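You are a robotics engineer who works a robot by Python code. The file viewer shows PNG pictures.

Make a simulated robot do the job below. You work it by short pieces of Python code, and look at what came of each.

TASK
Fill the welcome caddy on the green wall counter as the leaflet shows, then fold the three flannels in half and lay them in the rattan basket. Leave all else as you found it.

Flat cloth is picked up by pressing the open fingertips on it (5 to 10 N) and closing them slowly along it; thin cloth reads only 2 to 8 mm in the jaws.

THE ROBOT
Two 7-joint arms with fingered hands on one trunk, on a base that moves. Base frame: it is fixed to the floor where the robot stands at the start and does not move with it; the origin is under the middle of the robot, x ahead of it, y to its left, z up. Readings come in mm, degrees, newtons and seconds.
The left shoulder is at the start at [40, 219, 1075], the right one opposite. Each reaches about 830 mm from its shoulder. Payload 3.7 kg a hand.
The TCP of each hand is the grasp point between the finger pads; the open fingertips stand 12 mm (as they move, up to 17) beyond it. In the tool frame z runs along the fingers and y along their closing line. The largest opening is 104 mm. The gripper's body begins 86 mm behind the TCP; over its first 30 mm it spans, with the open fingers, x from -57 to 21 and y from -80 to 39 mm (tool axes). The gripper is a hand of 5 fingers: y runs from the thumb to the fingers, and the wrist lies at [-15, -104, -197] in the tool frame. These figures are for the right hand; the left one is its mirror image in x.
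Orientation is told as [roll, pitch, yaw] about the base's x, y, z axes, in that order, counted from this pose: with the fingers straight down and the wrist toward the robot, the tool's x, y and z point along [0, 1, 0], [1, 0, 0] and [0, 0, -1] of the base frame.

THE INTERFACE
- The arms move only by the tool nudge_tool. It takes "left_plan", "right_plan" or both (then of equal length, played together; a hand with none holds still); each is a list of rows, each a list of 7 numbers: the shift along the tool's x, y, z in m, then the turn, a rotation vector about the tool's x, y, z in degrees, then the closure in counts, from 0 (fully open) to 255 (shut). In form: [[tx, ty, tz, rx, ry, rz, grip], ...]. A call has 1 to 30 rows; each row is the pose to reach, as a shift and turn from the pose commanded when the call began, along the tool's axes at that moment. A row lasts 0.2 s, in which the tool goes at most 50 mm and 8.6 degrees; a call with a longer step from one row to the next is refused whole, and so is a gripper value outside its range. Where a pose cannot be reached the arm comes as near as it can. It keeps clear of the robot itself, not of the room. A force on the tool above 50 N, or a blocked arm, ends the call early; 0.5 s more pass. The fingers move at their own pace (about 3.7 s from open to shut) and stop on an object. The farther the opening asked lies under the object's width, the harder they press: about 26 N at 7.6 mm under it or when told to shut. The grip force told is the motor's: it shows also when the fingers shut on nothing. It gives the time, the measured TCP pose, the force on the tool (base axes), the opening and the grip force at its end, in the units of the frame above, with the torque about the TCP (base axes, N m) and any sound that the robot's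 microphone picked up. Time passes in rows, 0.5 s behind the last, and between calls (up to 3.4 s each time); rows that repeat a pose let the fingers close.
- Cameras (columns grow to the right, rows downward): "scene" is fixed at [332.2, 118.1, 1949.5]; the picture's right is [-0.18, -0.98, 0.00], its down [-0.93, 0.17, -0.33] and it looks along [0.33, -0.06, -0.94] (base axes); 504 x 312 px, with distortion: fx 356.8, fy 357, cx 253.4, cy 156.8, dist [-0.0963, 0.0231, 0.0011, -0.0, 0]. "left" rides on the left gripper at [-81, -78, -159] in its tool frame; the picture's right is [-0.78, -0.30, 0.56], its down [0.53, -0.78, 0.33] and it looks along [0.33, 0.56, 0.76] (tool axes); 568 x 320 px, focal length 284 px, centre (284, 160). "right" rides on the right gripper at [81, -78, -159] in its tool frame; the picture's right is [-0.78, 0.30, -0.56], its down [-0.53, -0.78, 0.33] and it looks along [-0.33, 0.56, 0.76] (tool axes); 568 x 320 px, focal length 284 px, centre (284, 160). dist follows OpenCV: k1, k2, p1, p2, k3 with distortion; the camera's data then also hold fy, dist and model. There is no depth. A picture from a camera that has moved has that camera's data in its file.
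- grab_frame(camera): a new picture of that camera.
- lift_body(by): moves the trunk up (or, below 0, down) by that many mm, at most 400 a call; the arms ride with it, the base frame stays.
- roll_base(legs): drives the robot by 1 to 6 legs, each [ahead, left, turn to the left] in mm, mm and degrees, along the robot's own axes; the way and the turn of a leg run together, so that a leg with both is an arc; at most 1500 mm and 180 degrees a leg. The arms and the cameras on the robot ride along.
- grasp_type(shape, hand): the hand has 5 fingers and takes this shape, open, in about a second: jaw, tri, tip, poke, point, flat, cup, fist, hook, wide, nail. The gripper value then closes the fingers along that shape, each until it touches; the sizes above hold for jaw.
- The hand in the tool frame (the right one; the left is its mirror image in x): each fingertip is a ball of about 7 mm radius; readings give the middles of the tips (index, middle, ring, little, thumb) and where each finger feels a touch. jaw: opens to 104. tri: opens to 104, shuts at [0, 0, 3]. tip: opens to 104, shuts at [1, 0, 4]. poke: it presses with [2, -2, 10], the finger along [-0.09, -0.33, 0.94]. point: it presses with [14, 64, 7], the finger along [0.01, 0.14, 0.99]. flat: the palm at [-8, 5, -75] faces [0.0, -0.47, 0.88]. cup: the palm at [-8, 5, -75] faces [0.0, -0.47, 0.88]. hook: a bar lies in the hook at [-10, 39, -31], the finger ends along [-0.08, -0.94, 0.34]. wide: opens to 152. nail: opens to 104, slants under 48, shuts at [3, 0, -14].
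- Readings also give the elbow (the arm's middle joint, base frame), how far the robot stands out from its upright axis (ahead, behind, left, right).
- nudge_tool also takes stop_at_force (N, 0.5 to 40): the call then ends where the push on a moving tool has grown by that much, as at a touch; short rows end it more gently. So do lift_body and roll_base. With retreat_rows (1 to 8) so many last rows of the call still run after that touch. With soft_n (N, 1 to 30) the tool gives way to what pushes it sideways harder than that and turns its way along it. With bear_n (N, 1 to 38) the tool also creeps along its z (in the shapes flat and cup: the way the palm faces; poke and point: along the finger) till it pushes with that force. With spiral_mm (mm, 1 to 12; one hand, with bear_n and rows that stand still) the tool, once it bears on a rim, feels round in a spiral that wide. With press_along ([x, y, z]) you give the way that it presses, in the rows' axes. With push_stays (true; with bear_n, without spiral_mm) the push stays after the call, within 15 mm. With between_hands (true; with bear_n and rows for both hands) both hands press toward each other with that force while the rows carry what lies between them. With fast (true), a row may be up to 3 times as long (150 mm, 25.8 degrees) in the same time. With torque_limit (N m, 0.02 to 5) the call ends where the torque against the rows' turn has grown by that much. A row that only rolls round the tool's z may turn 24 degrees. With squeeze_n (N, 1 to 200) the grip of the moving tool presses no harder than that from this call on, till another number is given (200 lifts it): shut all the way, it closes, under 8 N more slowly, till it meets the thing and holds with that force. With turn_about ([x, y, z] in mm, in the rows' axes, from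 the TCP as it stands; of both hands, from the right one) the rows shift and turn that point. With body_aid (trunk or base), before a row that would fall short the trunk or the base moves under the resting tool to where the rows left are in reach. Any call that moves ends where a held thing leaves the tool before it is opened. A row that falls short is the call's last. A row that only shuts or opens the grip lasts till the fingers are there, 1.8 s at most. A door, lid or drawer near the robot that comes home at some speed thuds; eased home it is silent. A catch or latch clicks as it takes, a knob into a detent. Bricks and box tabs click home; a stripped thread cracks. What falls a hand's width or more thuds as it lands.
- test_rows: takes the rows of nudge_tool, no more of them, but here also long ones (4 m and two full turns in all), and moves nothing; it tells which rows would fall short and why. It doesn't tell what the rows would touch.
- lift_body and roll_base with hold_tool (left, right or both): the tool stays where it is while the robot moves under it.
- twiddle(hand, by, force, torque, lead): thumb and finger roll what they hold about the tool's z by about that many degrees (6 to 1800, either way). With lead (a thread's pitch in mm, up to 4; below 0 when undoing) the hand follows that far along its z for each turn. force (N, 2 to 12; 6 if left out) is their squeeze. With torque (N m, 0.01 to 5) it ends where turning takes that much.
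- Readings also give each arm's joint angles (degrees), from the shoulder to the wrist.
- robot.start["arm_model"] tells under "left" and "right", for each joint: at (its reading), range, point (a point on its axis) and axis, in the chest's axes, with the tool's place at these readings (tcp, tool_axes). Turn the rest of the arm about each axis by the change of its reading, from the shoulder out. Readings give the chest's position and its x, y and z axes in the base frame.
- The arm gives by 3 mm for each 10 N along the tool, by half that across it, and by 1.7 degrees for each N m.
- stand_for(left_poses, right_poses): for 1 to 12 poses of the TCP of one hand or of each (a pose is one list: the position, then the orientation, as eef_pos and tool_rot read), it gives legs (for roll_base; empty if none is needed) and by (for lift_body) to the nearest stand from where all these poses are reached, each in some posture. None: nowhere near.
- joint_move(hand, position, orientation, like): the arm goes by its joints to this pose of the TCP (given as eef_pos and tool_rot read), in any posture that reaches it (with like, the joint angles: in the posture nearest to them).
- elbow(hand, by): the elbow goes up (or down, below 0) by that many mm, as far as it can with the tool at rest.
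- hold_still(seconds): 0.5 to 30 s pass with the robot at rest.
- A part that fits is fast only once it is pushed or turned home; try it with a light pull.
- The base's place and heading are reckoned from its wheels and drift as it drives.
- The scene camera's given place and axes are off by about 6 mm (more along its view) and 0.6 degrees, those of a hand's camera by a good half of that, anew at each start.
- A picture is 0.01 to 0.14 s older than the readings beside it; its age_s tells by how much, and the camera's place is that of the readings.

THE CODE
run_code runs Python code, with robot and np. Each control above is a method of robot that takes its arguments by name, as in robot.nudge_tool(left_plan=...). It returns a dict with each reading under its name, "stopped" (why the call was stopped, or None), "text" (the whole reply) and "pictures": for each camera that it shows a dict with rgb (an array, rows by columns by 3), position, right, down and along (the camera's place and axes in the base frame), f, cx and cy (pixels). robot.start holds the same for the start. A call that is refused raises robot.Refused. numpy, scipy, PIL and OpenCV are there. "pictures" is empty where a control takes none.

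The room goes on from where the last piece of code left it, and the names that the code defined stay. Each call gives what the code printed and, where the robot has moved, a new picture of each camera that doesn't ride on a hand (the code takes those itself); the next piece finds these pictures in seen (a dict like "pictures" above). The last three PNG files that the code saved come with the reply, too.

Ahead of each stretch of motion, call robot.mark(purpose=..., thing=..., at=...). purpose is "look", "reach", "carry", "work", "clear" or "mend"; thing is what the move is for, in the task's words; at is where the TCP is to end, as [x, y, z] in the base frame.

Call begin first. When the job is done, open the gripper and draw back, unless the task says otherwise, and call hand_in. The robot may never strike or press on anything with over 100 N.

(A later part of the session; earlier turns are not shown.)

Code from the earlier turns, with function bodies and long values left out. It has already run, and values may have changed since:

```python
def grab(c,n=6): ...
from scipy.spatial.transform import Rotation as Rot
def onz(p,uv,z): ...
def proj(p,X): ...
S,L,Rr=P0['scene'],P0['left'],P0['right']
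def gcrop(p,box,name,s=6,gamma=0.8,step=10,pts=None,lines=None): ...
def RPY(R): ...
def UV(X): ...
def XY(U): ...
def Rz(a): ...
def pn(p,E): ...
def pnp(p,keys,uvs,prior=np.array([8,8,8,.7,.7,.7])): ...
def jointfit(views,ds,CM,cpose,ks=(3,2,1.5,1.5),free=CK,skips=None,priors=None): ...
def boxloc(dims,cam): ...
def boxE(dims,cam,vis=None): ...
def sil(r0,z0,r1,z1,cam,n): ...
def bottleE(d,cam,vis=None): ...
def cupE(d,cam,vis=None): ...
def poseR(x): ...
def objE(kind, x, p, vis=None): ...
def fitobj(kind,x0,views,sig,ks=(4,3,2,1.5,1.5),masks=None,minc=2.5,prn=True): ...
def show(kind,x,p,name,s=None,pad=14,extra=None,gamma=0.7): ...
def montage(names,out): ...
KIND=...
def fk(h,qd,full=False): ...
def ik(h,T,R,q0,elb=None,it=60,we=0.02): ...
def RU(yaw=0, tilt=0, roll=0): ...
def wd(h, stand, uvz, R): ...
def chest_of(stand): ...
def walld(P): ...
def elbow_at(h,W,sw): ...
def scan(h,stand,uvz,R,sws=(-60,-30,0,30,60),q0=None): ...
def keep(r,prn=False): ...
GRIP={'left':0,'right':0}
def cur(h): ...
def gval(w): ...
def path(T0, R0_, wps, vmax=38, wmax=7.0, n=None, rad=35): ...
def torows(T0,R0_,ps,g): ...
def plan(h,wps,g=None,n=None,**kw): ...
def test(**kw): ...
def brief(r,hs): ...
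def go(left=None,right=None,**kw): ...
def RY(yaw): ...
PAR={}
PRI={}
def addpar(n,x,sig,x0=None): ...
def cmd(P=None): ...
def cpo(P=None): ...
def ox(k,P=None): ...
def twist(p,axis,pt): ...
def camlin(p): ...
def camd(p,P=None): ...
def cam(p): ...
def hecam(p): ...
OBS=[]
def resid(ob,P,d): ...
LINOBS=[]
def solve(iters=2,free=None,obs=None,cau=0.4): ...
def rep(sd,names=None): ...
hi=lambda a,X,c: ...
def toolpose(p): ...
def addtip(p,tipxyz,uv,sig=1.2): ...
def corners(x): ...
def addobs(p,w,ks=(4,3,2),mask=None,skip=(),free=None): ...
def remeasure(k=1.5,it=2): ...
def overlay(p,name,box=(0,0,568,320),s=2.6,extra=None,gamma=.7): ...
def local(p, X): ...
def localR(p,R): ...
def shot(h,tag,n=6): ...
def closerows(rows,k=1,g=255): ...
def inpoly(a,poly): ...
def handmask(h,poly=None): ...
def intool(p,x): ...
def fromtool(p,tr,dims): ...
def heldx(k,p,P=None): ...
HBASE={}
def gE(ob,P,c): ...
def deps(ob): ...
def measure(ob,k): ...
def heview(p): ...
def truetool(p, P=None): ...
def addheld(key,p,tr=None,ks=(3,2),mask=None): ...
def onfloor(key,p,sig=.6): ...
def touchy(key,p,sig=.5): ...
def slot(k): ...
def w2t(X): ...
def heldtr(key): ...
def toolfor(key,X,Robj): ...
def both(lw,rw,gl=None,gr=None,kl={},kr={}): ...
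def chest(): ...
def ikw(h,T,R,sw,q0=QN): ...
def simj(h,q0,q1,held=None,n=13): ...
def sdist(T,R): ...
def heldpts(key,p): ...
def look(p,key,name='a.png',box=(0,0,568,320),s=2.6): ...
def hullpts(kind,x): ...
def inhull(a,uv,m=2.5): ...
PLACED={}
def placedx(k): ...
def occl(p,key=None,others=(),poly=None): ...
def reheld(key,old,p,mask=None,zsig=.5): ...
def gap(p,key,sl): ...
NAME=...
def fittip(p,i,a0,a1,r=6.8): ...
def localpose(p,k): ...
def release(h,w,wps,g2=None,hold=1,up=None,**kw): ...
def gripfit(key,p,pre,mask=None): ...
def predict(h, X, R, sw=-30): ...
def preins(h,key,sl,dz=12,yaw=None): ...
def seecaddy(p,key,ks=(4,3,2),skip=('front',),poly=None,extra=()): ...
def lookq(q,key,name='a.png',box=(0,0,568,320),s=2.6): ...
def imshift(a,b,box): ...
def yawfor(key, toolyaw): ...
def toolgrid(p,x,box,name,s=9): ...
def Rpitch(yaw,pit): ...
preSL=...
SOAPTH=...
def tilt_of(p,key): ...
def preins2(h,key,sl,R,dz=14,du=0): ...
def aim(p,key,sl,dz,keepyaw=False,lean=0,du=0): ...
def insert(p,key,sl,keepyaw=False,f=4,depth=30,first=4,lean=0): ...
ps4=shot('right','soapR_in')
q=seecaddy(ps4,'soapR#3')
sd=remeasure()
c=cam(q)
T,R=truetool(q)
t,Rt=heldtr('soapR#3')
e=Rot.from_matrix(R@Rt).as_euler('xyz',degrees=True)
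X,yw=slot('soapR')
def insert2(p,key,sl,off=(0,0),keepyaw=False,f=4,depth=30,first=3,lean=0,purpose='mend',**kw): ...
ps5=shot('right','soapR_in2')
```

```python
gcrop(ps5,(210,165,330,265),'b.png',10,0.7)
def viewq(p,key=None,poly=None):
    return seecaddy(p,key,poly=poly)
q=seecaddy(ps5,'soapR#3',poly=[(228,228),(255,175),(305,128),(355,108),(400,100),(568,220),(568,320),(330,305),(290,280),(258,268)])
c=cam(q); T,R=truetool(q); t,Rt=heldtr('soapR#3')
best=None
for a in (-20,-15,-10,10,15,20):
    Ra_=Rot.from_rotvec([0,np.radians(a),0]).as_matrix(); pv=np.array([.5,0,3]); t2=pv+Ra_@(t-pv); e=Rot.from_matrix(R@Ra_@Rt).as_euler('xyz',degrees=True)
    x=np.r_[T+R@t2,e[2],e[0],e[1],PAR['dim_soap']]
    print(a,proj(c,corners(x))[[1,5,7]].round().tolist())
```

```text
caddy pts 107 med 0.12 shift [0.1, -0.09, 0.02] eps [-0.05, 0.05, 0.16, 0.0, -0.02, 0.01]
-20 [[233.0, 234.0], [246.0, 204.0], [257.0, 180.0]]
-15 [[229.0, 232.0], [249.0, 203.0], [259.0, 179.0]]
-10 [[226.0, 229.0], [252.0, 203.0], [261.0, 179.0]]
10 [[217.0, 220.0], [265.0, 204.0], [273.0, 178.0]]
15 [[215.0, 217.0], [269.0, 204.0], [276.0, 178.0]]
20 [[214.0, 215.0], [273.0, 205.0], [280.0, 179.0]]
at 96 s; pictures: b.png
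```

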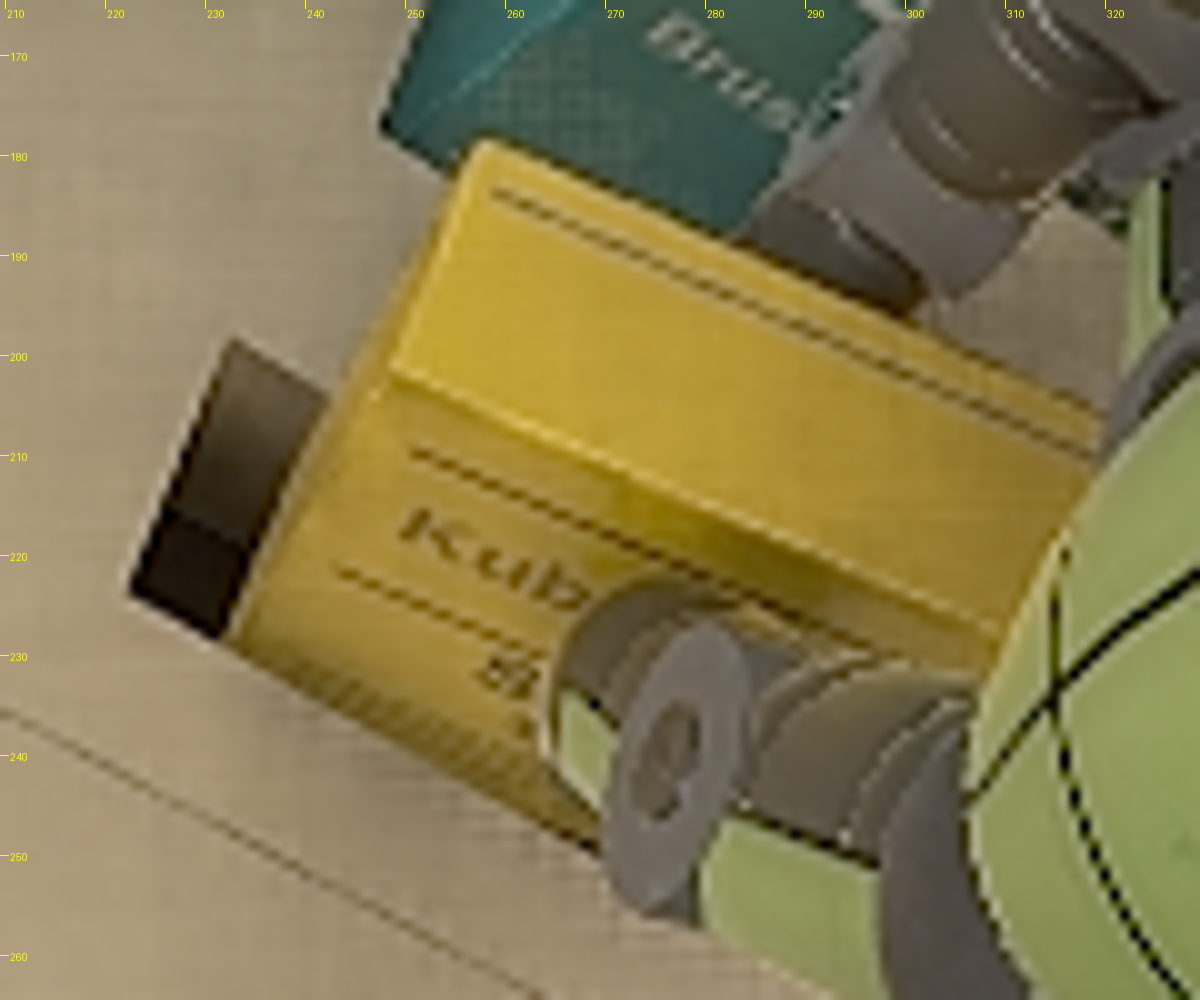

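```python
Ra_=Rot.from_rotvec([0,np.radians(-17),0]).as_matrix(); pv=np.array([.5,0,3]); t,Rt=heldtr('soapR#3')
SOAPTH2=[(261,232),(268,221),(304,226),(312,208),(330,190),(345,178),(345,110),(400,100),(568,220),(568,320),(330,300),(290,272),(264,260)]
mk=lambda a,X,c=None:handmask('right',SOAPTH2)(a,X)&(X[:,2]>ztop+1.5)
ztop=local(q,slot('soapR')[0])[2]
ob=addheld('soapR#4',ps5,(pv+Ra_@(t-pv),Ra_@Rt),ks=(4,3,2,1.5),mask=mk)
# the pinch point stays where it was on the soap
loc3=Rt.T@(pv-t)
LINOBS.append((lambda P:((Rot.from_rotvec(np.radians(P['h_soapR#4'][3:])).as_matrix()@HBASE['soapR#4']).T@(pv-P['h_soapR#4'][:3])-loc3)/1.5,['h_soapR#4']))
sd=remeasure(); sd=remeasure(); rep(sd,['h_soapR#4']); print(ob['ok'].sum(),ob['med'])
Xo,Ro,X,yw=gap(q,'soapR#4','soapR'); lookq(q,'soapR#4','a.png',(210,165,330,265),10)
e=Rot.from_matrix(Ro).as_euler('xyz',degrees=True); cs=(corners(np.r_[Xo,e[2],e[0],e[1],20,50,50])-X)@Rz(yw); print(cs)
print('pinch on soap',heldtr('soapR#4')[1].T@(pv-heldtr('soapR#4')[0]),loc3)
```

```text
h_soapR#4 [-8.49, -7.81, 37.57, 2.0, -0.08, -0.33] +- [0.64, 1.3, 1.21, 1.06, 0.49, 0.54]
39 0.14951210341764895
object bottom minus slot (caddy axes) [-0.67, -9.51, -2.35] roll,pitch,yaw [-16.47, -0.94, -2.05]
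[[-11.6 -33.1   4.6]
 [ -9.7  14.8  -9.6]
 [  8.4 -33.8   4.9]
 [ 10.3  14.1  -9.3]
 [-11.9 -18.9  52.5]
 [-10.   29.   38.3]
 [  8.1 -19.6  52.8]
 [ 10.   28.3  38.7]]
pinch on soap [ 1.9 -0.9 36.5] [ 2.7 -0.5 36.9]
at 96 s; pictures: a.png
```

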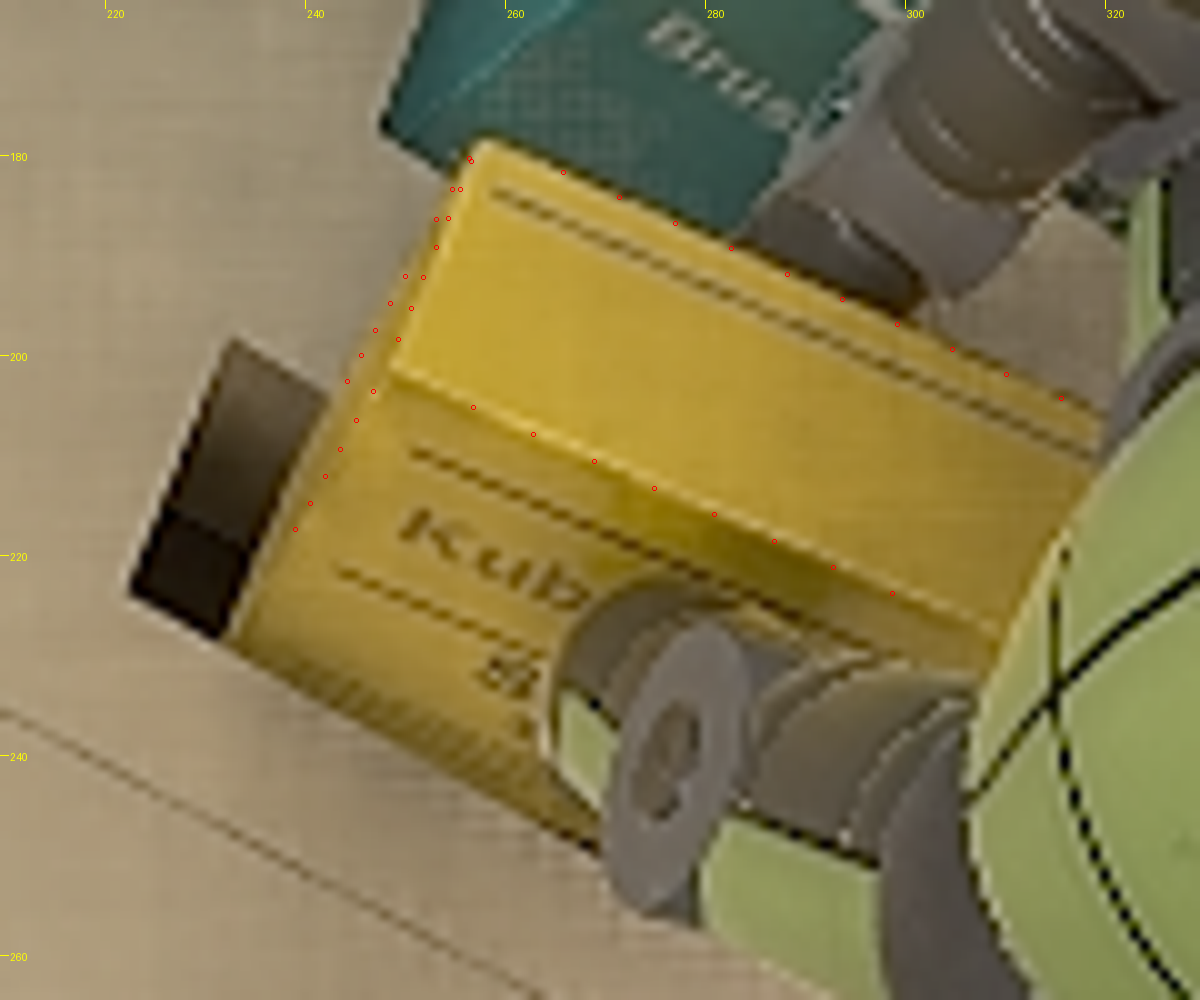

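```python
def aimpose(p,key,sl,pos,rpy):
    Tt,Rt_=truetool(p); X,yw=slot(sl)
    Tw,Rw=toolfor(key,X+Rz(yw)@np.array(pos,float),Rz(yw)@Rot.from_euler('xyz',rpy,degrees=True).as_matrix())
    T0,R0_=cur(p['hand']); return T0+R0_@Rt_.T@(Tw-Tt),R0_@Rt_.T@Rw
T0,R0_=cur('right')
ps_=[aimpose(q,'soapR#4','soapR',a,b) for a,b in [((-.6,-6.5,-1),(-15,-1,-1.5)),((-.5,-3,-.7),(-12,-1.3,-1)),((-.5,-.5,-.7),(-9,-1.6,-.5)),((-.5,.4,-.7),(-6,-2,0))]]
print(UV(ps_[-1][0]),RPY(ps_[-1][1]))
robot.mark(purpose='mend',thing='yellow soap (right), caught on the rim of its slot',at=ps_[-1][0].tolist())
go(right=torows(T0,R0_,ps_,255),stop_at_force=4)
ps6=shot('right','soapR_in3'); look(ps6,'soapR#4','a.png',(190,130,350,290),7)
```

```text
[ 674.5 -178.   932.9] [  9.9 -11.4  -8.6]
t 97.1 stopped None base [156.2, 98.5, -23.8] chest [158.5, 99.4, 1140.4]
right [637.4, -283.1, 932.9] UV [ 674.5 -177.6  932.9] [9.8, -11.4, -8.3] F [-0.5, 1.5, -0.2] M [-0.16, -0.04, -0.13] w 16.0 gf 9.2
   q [48.1, 34.0, -34.5, 97.4, 46.4, -69.5, 23.7] elbowUV [ 284.1 -315.6  973.2] tips [[-0.3, 14.0, 3.8], [-7.9, -1.1, -59.3], [-24.9, -4.4, -66.5], [-36.7, -5.0, -71.9], [0.3, -15.8, 1.8]]
  | right_touch: [[0.5, 9.2, 3.6], -, -, -, [0.5, -11.3, 3.0]] | right joints allow a turn about the tool's z of: [160.0, -120.0]
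at 98 s; pictures: scene, a.png
```

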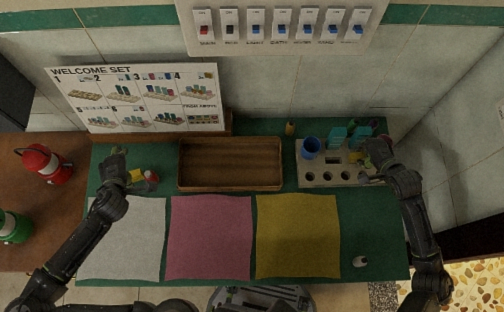

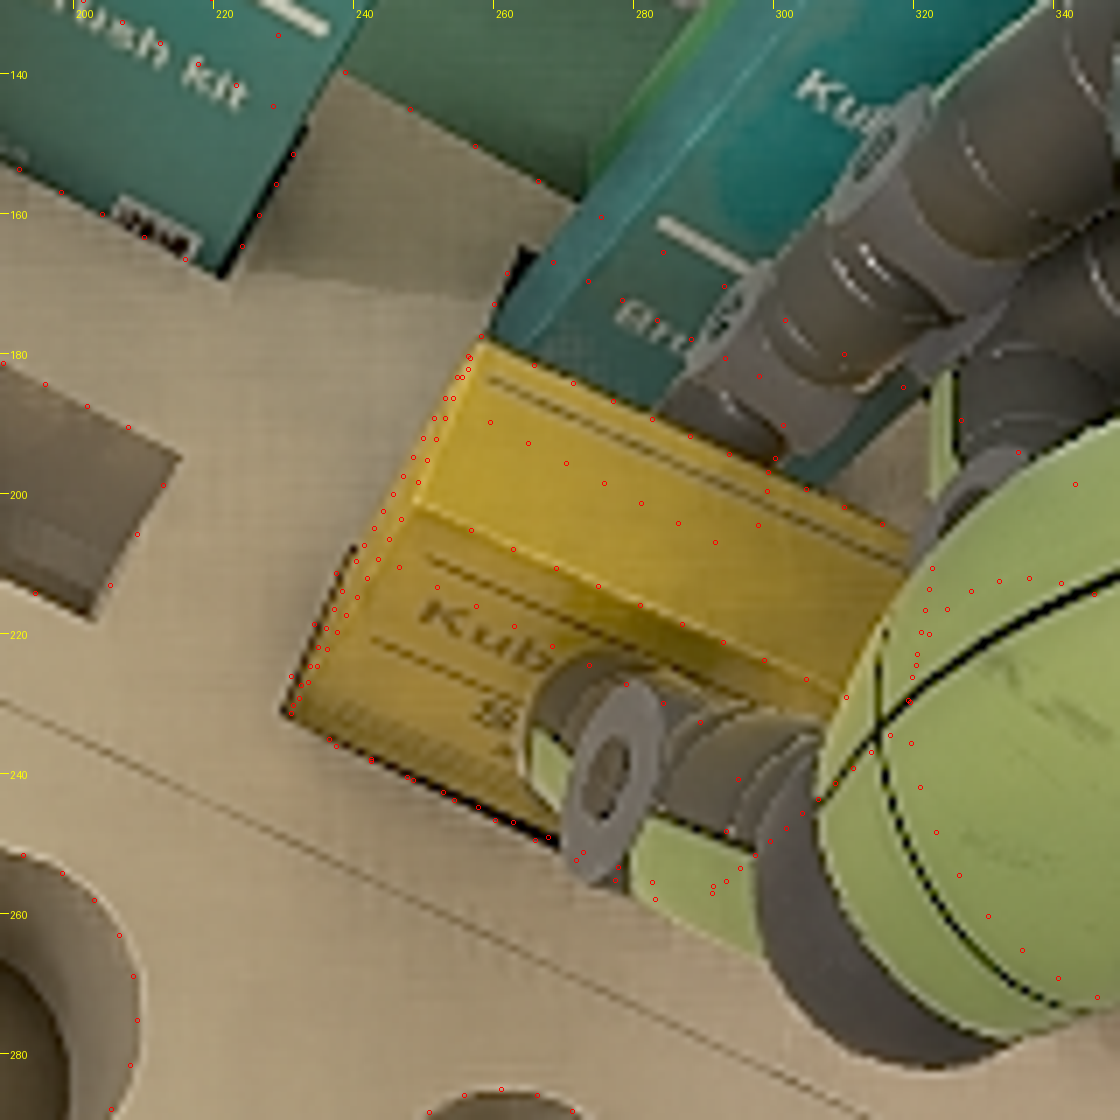

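```python
reheld('soapR#5','soapR#4',ps6,mask=mk,zsig=.5); q=seecaddy(ps6,'soapR#5'); sd=remeasure(); gap(q,'soapR#5','soapR')
T0,R0_=cur('right')
X_,_,Xs,yw=gap(q,'soapR#5','soapR'); d0=Rz(-yw)@(X_-Xs)
ps_=[aimpose(q,'soapR#5','soapR',(d0[0]-.2,d0[1]+.3,z),(r_,-2,0)) for z,r_ in [(-2.5,-4.5),(-5,-3.5),(-8,-3),(-11,-3),(-14,-3)]]
print(UV(ps_[-1][0]),RPY(ps_[-1][1]))
robot.mark(purpose='carry',thing='yellow soap (right) into its slot',at=ps_[-1][0].tolist())
go(right=torows(T0,R0_,ps_,255),stop_at_force=3)
ps7=shot('right','soapR_in4'); look(ps7,'soapR#5','a.png',(190,130,350,290),7)
```

```text
caddy pts 113 med 0.11 shift [0.0, 0.13, -0.0] eps [0.02, -0.13, -0.15, 0.02, -0.03, 0.04]
object bottom minus slot (caddy axes) [-0.19, 0.77, -0.3] roll,pitch,yaw [-5.85, -2.55, -0.27]
object bottom minus slot (caddy axes) [-0.19, 0.77, -0.3] roll,pitch,yaw [-5.85, -2.55, -0.27]
[ 674.6 -179.2  919.2] [ 12.7 -10.9  -8.5]
t 99.4 stopped None base [156.2, 98.5, -23.8] chest [158.4, 99.5, 1140.4]
right [637.3, -284.8, 919.6] UV [ 674.6 -179.2  919.6] [12.6, -10.8, -8.4] F [-0.7, 0.5, 0.6] M [-0.06, 0.05, -0.04] w 15.7 gf 9.1
   q [46.4, 34.2, -33.5, 95.4, 49.0, -67.2, 22.0] elbowUV [ 279.  -315.5  968.1] tips [[-0.3, 14.0, 3.8], [-7.9, -1.1, -59.3], [-24.9, -4.4, -66.5], [-36.7, -5.0, -71.9], [0.6, -16.7, 2.2]]
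  | right_touch: [[0.0, 9.1, 3.6], -, -, -, [0.1, -10.3, 2.3]] | right joints allow a turn about the tool's z of: [160.0, -110.0]
at 100 s; pictures: scene, a.png
```

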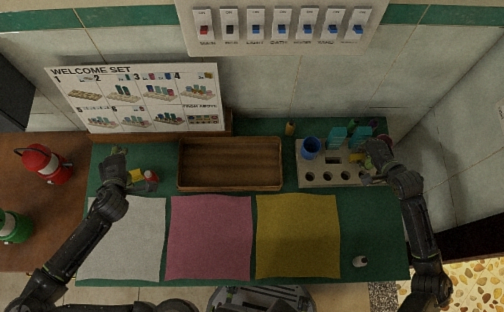

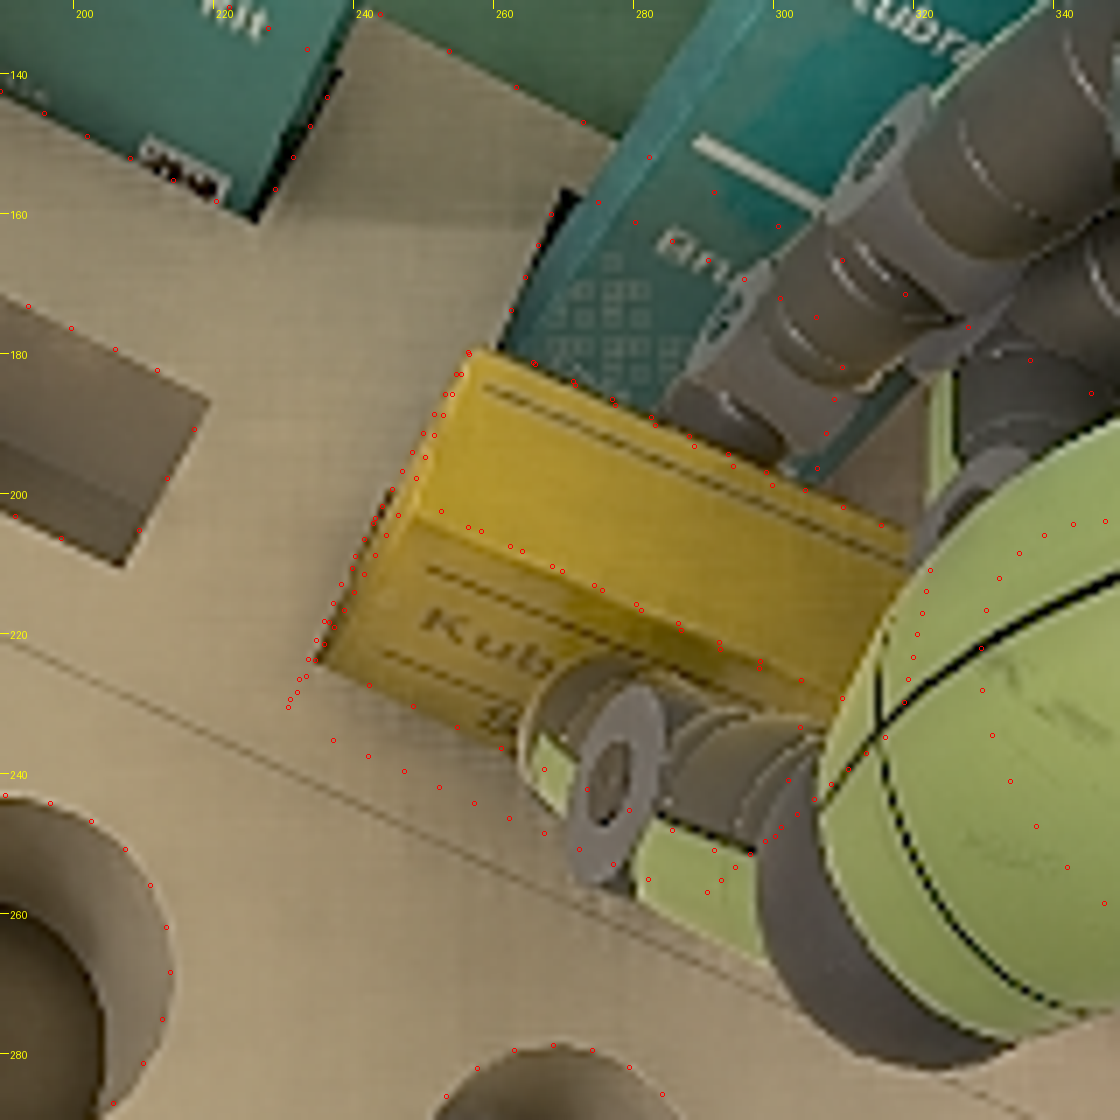

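```python
T0,R0_=cur('right'); xw=ox('white'); YW=60
preW,RW=predict('right',xw[:3]+[0,0,80+25],RU(YW))
rows=release('right',29,[(T0+XY([-4,0,30]),R0_),(T0+XY([-50,0,62]),RU(5,10)),(preW+XY([45,-5,20]),RU(YW-8)),(preW,RW)],g2=0,up=22,vmax=34,rad=20)
t=test(right=rows)
if 'fall short' not in t['text']:
    robot.mark(purpose='clear',thing='yellow soap (right); the hand goes on to wait over the white bottle',at=preW.tolist())
    go(right=rows); PLACED['soapR']='soapR'
    robot.mark(purpose='reach',thing='yellow soap (left)',at=(preSL-[0,0,42]).tolist())
    r=keep(robot.grasp_type(shape='tip',hand='left')); GRIP['left']=0; brief(r,['left'])
    pt=shot('left','soapL_pre'); c=cam(pt); gcrop(pt,(0,0,568,320),'a.png',2.6,0.7,step=20,pts=np.vstack([proj(c,objE(KIND[k],ox(k),c)[0]) for k in('soapL','red')]))
    pw=shot('right','white_pre0'); c=cam(pw); gcrop(pw,(0,0,568,320),'b.png',2.6,0.7,step=20,pts=proj(c,objE('bottle',ox('white'),c)[0]))
    gcrop(grab('scene',8),(280,105,405,195),'c.png',9,0.7)
```

```text
every row is in reach
right fingertips at the last pose, as now bent (base frame): [[345.0, -197.0, 963.0], [341.0, -214.0, 1026.0], [352.0, -227.0, 1033.0], [361.0, -235.0, 1038.0], [326.0, -220.0, 965.0]]
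t 106.4 stopped None base [156.1, 98.5, -23.8] chest [156.6, 99.4, 1140.0]
right [334.3, -206.7, 967.1] UV [ 363.  -150.6  967.1] [-0.3, -0.2, 50.5] F [-0.2, 0.4, -0.1] M [-0.05, -0.03, -0.03] w 96.3 gf 0.0
   q [22.6, 74.2, -9.9, 139.3, 102.9, -74.6, -20.1] elbowUV [  96.4 -406.9 1065.9] tips [[0.5, 57.5, 1.6], [-8.2, -4.3, -47.6], [-25.0, -6.8, -55.1], [-36.2, -7.9, -61.9], [0.1, -59.7, 2.4]]
  | right joints allow a turn about the tool's z of: [10.0, -190.0]
t 107.4 stopped None base [156.2, 98.5, -23.8] chest [156.8, 99.4, 1140.1]
left [718.5, 412.9, 945.9] UV [643.2 522.5 945.9] [0.0, -13.9, 6.7] F [-0.8, 0.0, 0.3] M [0.02, -0.05, 0.01] w 89.9 gf 0.1
   q [86.8, 106.5, -93.4, 125.7, 41.1, -55.9, 66.8] elbowUV [ 243.5  642.1 1144.1] tips [[-1.2, 57.9, 2.7], [9.3, -4.1, -42.0], [24.3, -6.8, -54.9], [36.0, -8.4, -62.1], [0.0, -58.8, 0.2]]
at 111 s; pictures: scene, a.png, b.png, c.png
```

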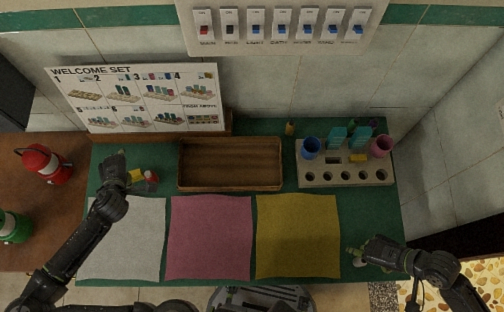

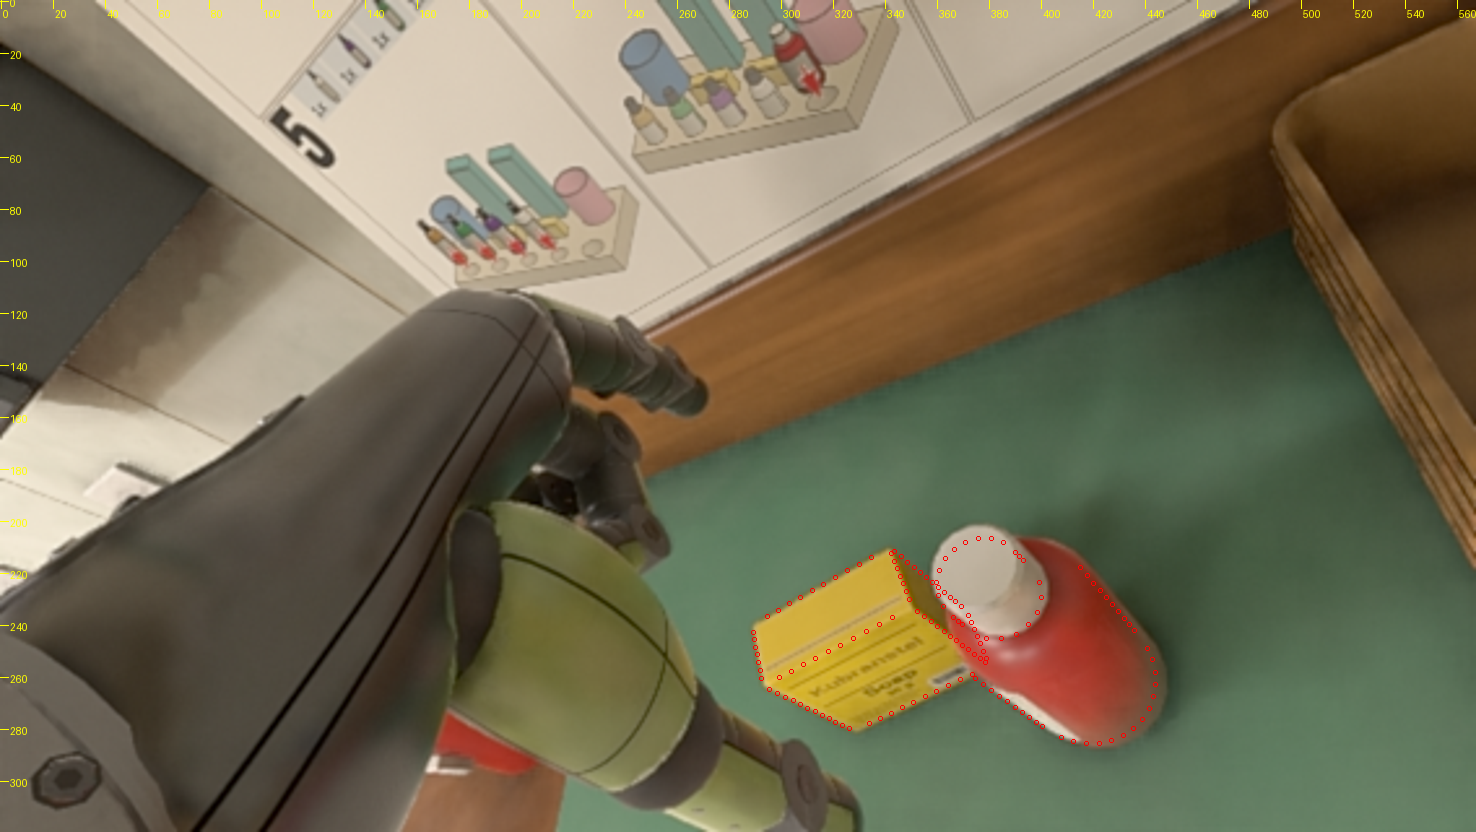

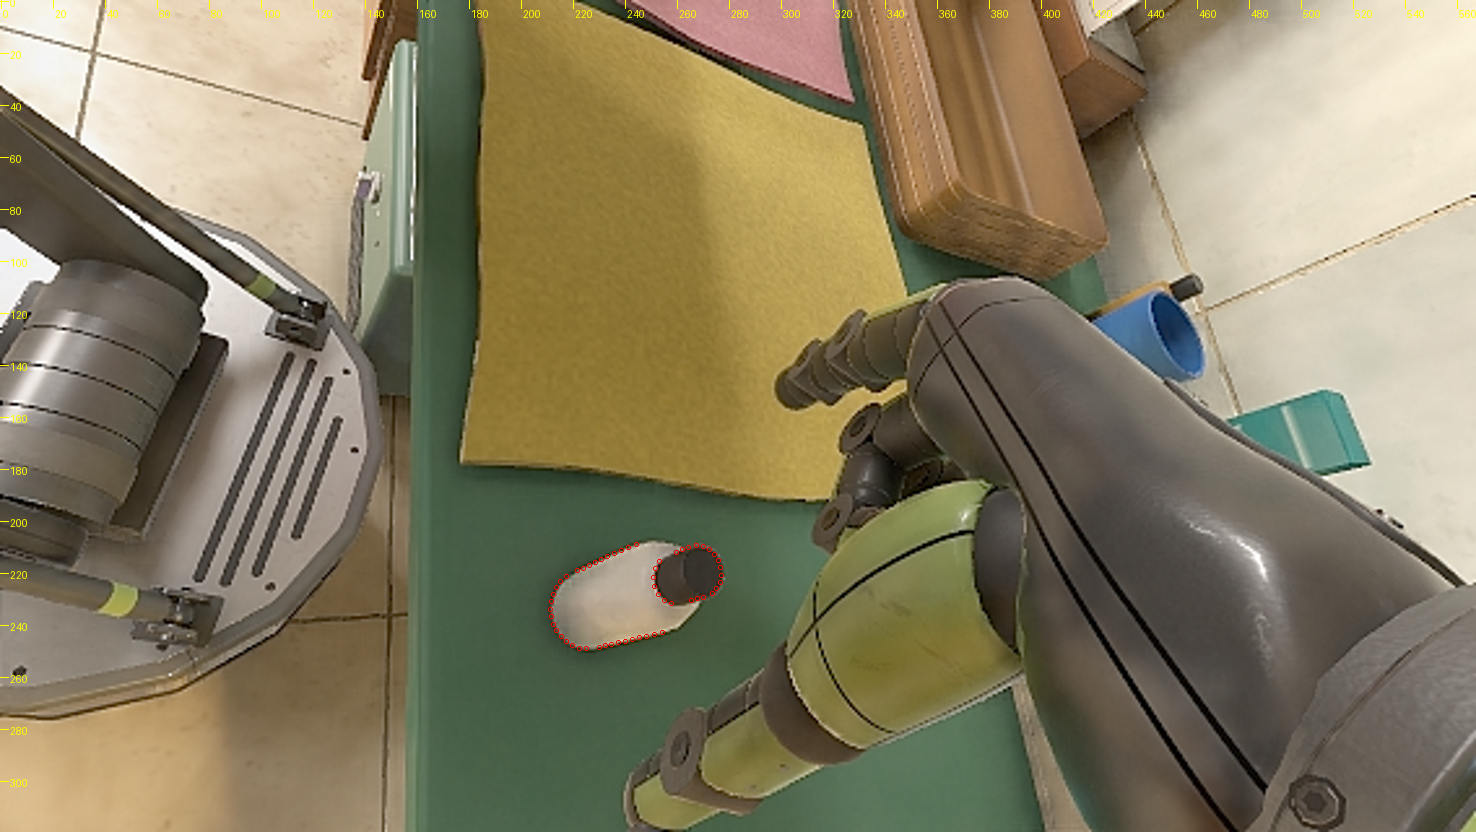

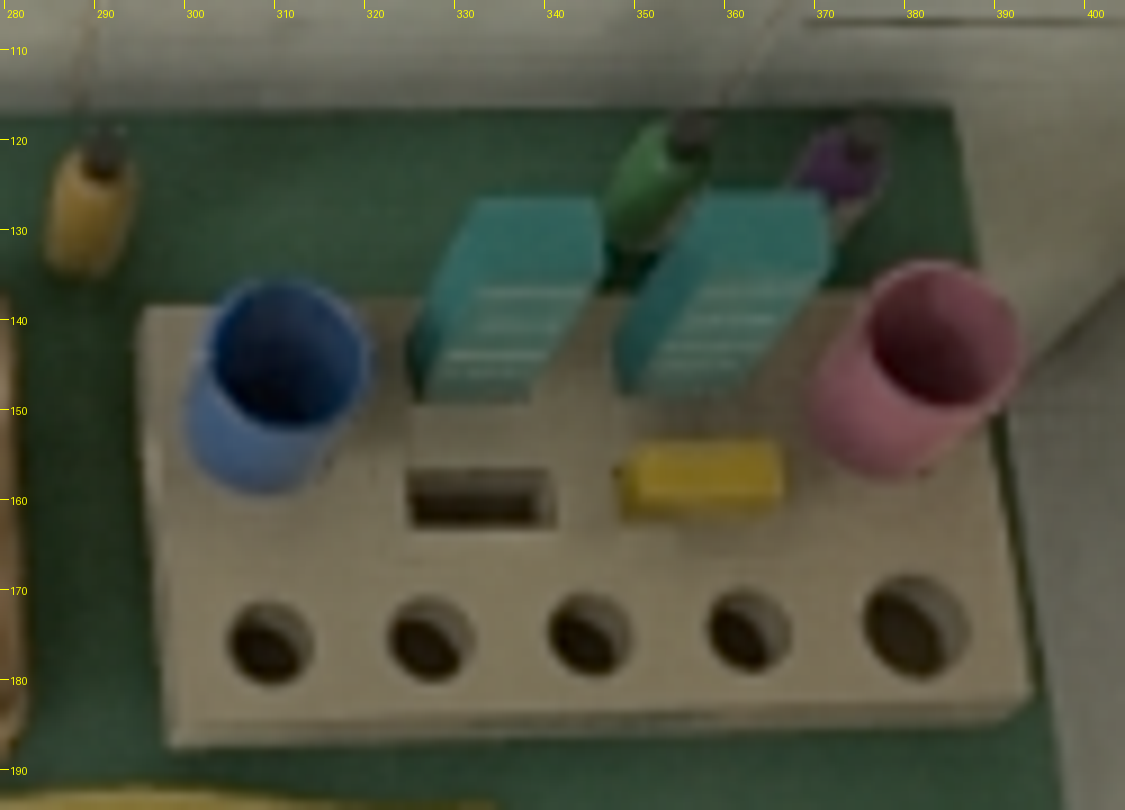

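```python
addobs(pw,'white',(2,)); c=cam(pw)
for n,uv,z in [('foot',(145,151),0),('foot',(157,151),0),('base front',(146,160),250),('base front',(146,160),300),('base',(130,115),250),('base',(100,245),250),('base',(20,275),250)]: print(n,UV(onz(c,uv,z)))
for n,uv in [('top near',(158,100)),('top near',(152,100)),('top far',(152,17)),('bottom far',(140,60)),('plug',(141,70)),('cable',(136,125))]: print(n,[UV(onz(c,uv,z)).round().tolist() for z in(0,200,400,600)])
gcrop(pw,(90,0,190,180),'b.png',6,0.7)
cs=[((334,236),None)]
PAR['dim_red'][:]=[18.3,52,10.5,60,73]
redhull=lambda p:proj(cam(p),hullpts('bottle',ox('red')))
addobs(pt,'red',(5,4,3,2)); addobs(S,'red',(2,))
rh=redhull(pt); addobs(pt,'soapL',(3,2),mask=lambda a,X,c:~inhull(a,rh,5)); sd=remeasure(); rep(sd,['dim_red','o_red','o_soapL'])
overlay(pt,'a.png',(270,180,470,300),6)
top,e=localpose(pt,'soapL')
```

```text
foot [427.4 272.6   0. ]
foot [470.5 276.8   0. ]
base front [391.7 144.9 250. ]
base front [383.7 126.7 300. ]
base [344.5 287.  250. ]
base [290.2 -90.9 250. ]
base [ 146.1 -140.9  250. ]
top near [[473.0, 508.0, 0.0], [433.0, 387.0, 200.0], [394.0, 266.0, 400.0], [355.0, 145.0, 600.0]]
top near [[449.0, 503.0, 0.0], [414.0, 383.0, 200.0], [379.0, 262.0, 400.0], [344.0, 142.0, 600.0]]
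top far [[444.0, 941.0, 0.0], [410.0, 743.0, 200.0], [375.0, 545.0, 400.0], [341.0, 347.0, 600.0]]
bottom far [[400.0, 687.0, 0.0], [373.0, 534.0, 200.0], [347.0, 381.0, 400.0], [321.0, 228.0, 600.0]]
plug [[405.0, 638.0, 0.0], [378.0, 494.0, 200.0], [350.0, 350.0, 400.0], [323.0, 205.0, 600.0]]
cable [[393.0, 379.0, 0.0], [368.0, 280.0, 200.0], [343.0, 182.0, 400.0], [318.0, 84.0, 600.0]]
dim_red [18.7, 52.0, 10.26, 60.96, 74.18] +- [0.13, 0.0, 0.15, 0.67, 0.59]
o_red [701.96, 364.49, 0.0] +- [1.46, 1.44, 0.0]
o_soapL [719.12, 416.26, 7.04] +- [1.52, 1.47, 0.27]
soapL top [716.4 409.7 909.5] UV [641.7 519.  909.5] rpy [-0.2  0.3  6.7] reading-camera offset [ 0.5 -0.8 -0.2]
at 111 s; pictures: b.png, a.png
```

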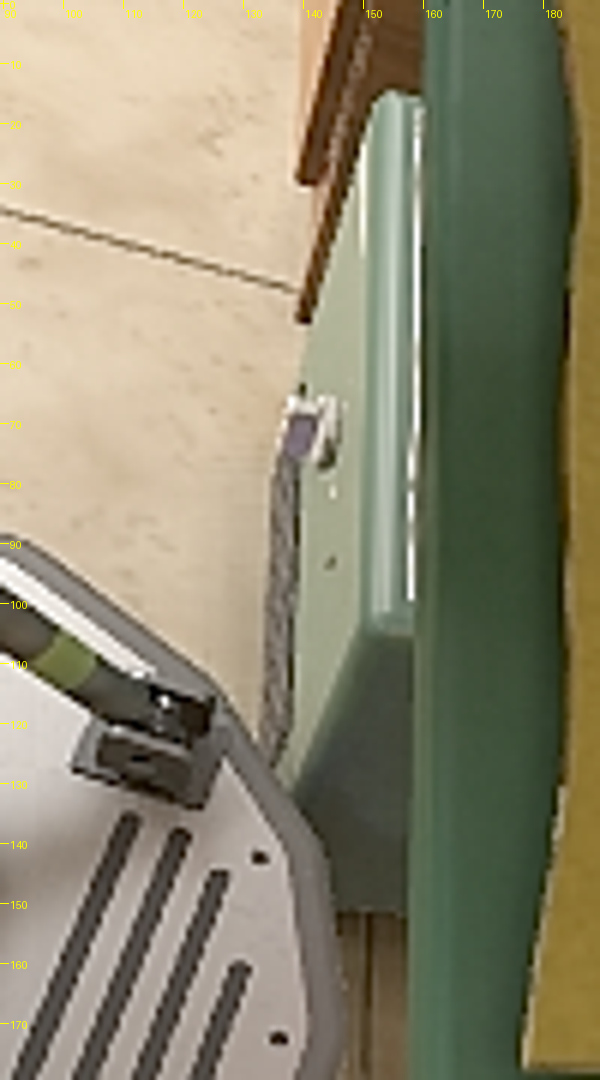

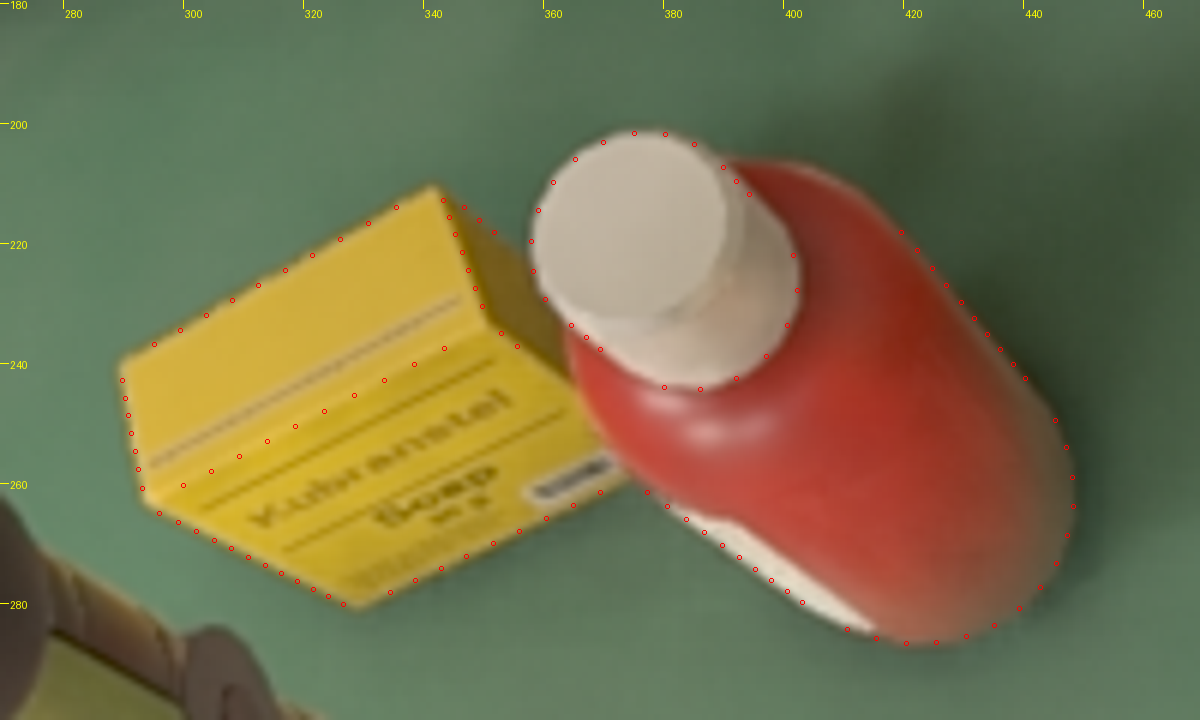

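```python
PIT=16; RG=Rpitch(e[2],PIT); G=top-[0,0,10.5]-RG@[-0.5,-0.8,3.3]
robot.mark(purpose='reach',thing='yellow soap (left)',at=G.tolist())
T0,_=cur('left')
rows=plan('left',[(np.r_[G[:2],T0[2]-20],RG),(G,RG)],g=gval(34),vmax=16,rad=10,n=8)
t=test(left=rows)
if 'fall short' not in t['text']:
    go(left=closerows(rows,2),squeeze_n=9)
    pt2=shot('left','soapL_grip'); 
    rh=redhull(pt2); gripfit('soapL#1',pt2,pt,mask=lambda a,X,c=None:handmask('left',SOAPTH)(a,X)&~inhull(a,rh,5)); tilt_of(pt2,'soapL#1')
    gcrop(pt2,(200,120,420,320),'a.png',5,0.7,pts=heldpts('soapL#1',pt2))
```

```text
every row is in reach
left fingertips at the last pose, as now bent (base frame): [[772.0, 416.0, 916.0], [698.0, 418.0, 946.0], [691.0, 433.0, 953.0], [687.0, 443.0, 960.0], [660.0, 404.0, 885.0]]
t 114.8 stopped None base [156.2, 98.5, -23.8] chest [156.8, 99.3, 1140.1]
left [716.0, 410.6, 902.9] UV [641.1 519.8 902.9] [-0.1, -15.7, 6.8] F [-1.0, -0.2, 0.3] M [0.04, -0.06, 0.03] w 15.4 gf 9.7
   q [84.1, 105.4, -101.6, 125.7, 27.3, -51.0, 78.5] elbowUV [ 249.7  642.  1144.1] tips [[-0.4, 12.9, 4.5], [9.2, -3.2, -51.8], [25.2, -7.0, -61.9], [35.8, -7.4, -67.3], [-0.5, -17.4, 2.3]]
  | left_touch: [[-1.0, 7.7, 2.4], -, -, -, [0.0, -11.2, 3.8]] | left joints allow a turn about the tool's z of: [30.0, -110.0]
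soapL#1 [-3.38, -13.2, 36.04, -1.65, 0.49, 1.09] n 26 med 1.21
soapL#1 lean (counter axes) [ 1.  -1.8 15.4]
at 116 s; pictures: scene, a.png
```

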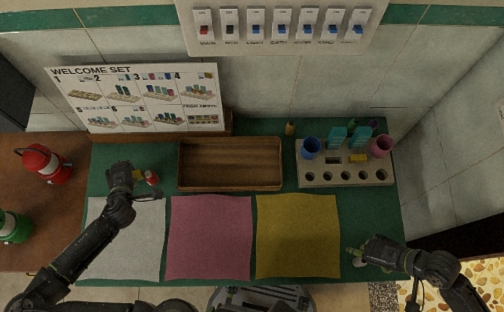

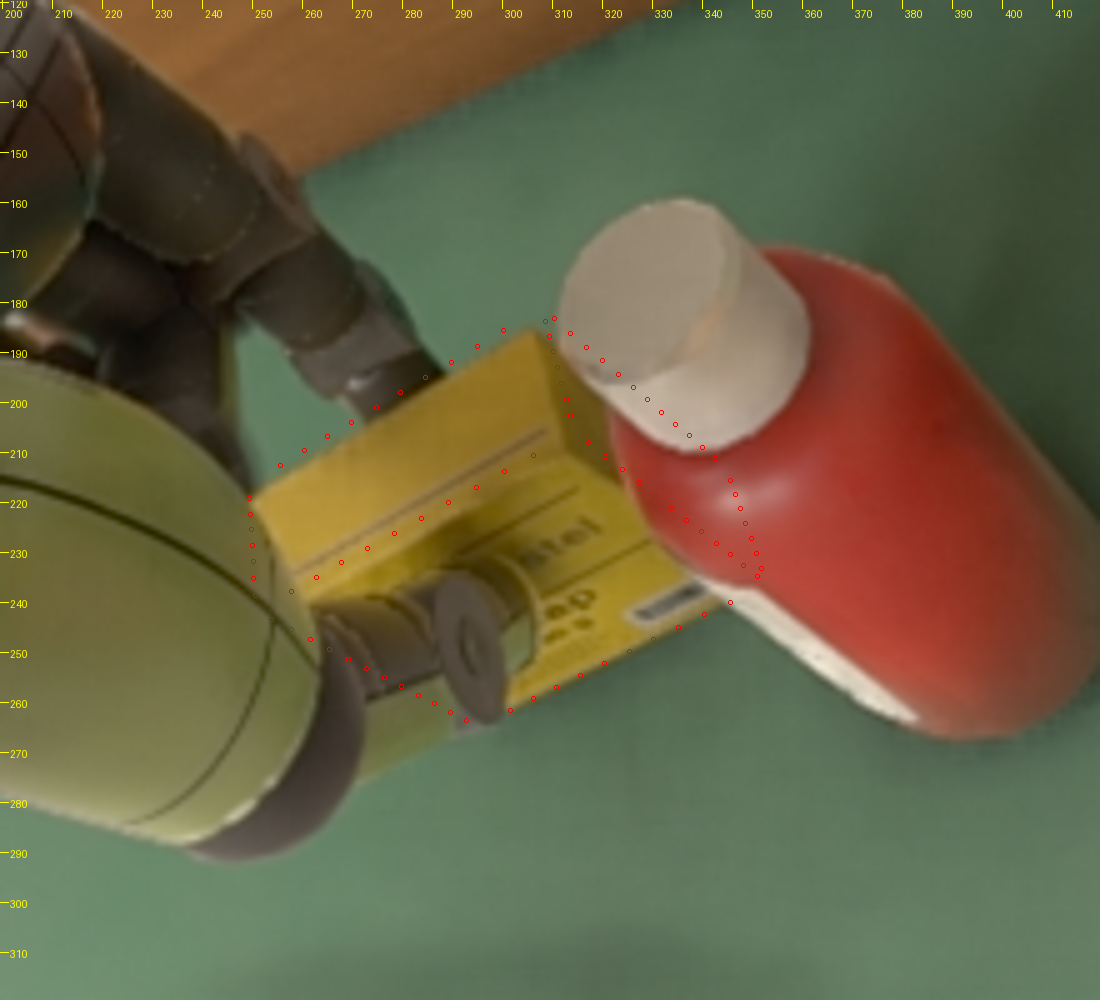

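```python
ob=[o for o in OBS if o.get('held')=='soapL#1'][0]; LINOBS.pop()  # drop the finger-centre guess
PAR['h_soapL#1'][:]=[-1,-10.8,37.3,-6.3,0,0]; PRI['h_soapL#1']=(PAR['h_soapL#1'].copy(),np.array([3,3,3,3,2,2.]))
for k in(4,3,2,1.5): measure(ob,k); solve(2,free=['h_soapL#1'],obs=[ob],cau=k/3)
sd=remeasure(); rep(sd,['h_soapL#1']); print(ob['med'],ob['ok'].sum()); tilt_of(pt2,'soapL#1')
Tp,Rp=preins2('left','soapL#1','soapL',Rpitch(cpo()[3],13),dz=12,du=-1.5); print(UV(Tp),RPY(Rp))
T0,R0_=cur('left')
rows=plan('left',[(T0+XY([0,4,70]),R0_),(XY([638,470,1012]),RU(10,15)),(XY([632,20,1005]),RU(0,13)),(Tp+XY([-25,15,35]),Rp),(Tp+XY([-5,0,12]),Rp),(Tp,Rp)],vmax=40,rad=28)
t=test(left=rows)
if 'fall short' not in t['text']:
    robot.mark(purpose='carry',thing='yellow soap (left) to its slot in the welcome caddy',at=Tp.tolist())
    go(left=rows); pt3=shot('left','soapL_ins')
    reheld('soapL#2','soapL#1',pt3,mask=handmask('left',SOAPTH),zsig=1); q=seecaddy(pt3,'soapL#2')
    sd=remeasure(); sd=remeasure(); rep(sd,['h_soapL#1','h_soapL#2','dim_soap'])
    gap(q,'soapL#2','soapL'); lookq(q,'soapL#2','a.png',(230,150,400,290),7)
```

```text
h_soapL#1 [-0.44, -10.72, 39.87, -4.33, 0.03, 0.81] +- [1.58, 0.55, 1.1, 0.46, 1.51, 0.79]
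0.0736791780175419 23
soapL#1 lean (counter axes) [ 0.5 -4.6 15.5]
[ 670.3 -105.9  945.2] [ -0.2 -12.6  -9.5]
every row is in reach
left fingertips at the last pose, as now bent (base frame): [[657.0, -215.0, 941.0], [630.0, -200.0, 1000.0], [629.0, -184.0, 1005.0], [630.0, -172.0, 1011.0], [627.0, -210.0, 936.0]]
t 122.9 stopped None base [156.2, 98.5, -23.8] chest [157.7, 95.9, 1140.1]
left [643.9, -212.2, 942.6] UV [ 669.5 -106.5  942.6] [-0.2, -13.0, -9.7] F [-0.7, -0.1, -0.1] M [0.05, -0.06, 0.05] w 15.4 gf 8.9
   q [86.6, -3.5, -91.0, 76.7, 37.0, -92.2, 94.2] elbowUV [ 527.7  206.  1122. ] tips [[-0.4, 12.9, 4.5], [8.6, -2.3, -59.1], [25.3, -3.8, -64.8], [36.4, -5.3, -71.0], [-0.6, -18.0, 2.1]]
  | left_touch: [[-1.0, 8.7, 3.4], -, -, -, [-1.3, -11.3, 3.8]] | left joints allow a turn about the tool's z of: [140.0, -40.0]
caddy pts 77 med 0.1 shift [-0.06, -0.08, -0.07] eps [0.12, 0.05, 0.04, 0.0, 0.03, 0.01]
h_soapL#1 [-1.53, -10.68, 39.97, -4.37, -1.11, 0.87] +- [0.98, 0.53, 1.02, 0.41, 0.79, 0.56]
h_soapL#2 [-2.17, -10.75, 40.07, -4.02, -1.8, -0.12] +- [0.62, 0.55, 1.16, 0.44, 0.37, 0.4]
dim_soap [19.7, 49.36, 49.04] +- [0.08, 0.12, 0.22]
object bottom minus slot (caddy axes) [-2.02, -2.3, 9.54] roll,pitch,yaw [-1.66, -1.69, -0.68]
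at 124 s; pictures: scene, a.png
```

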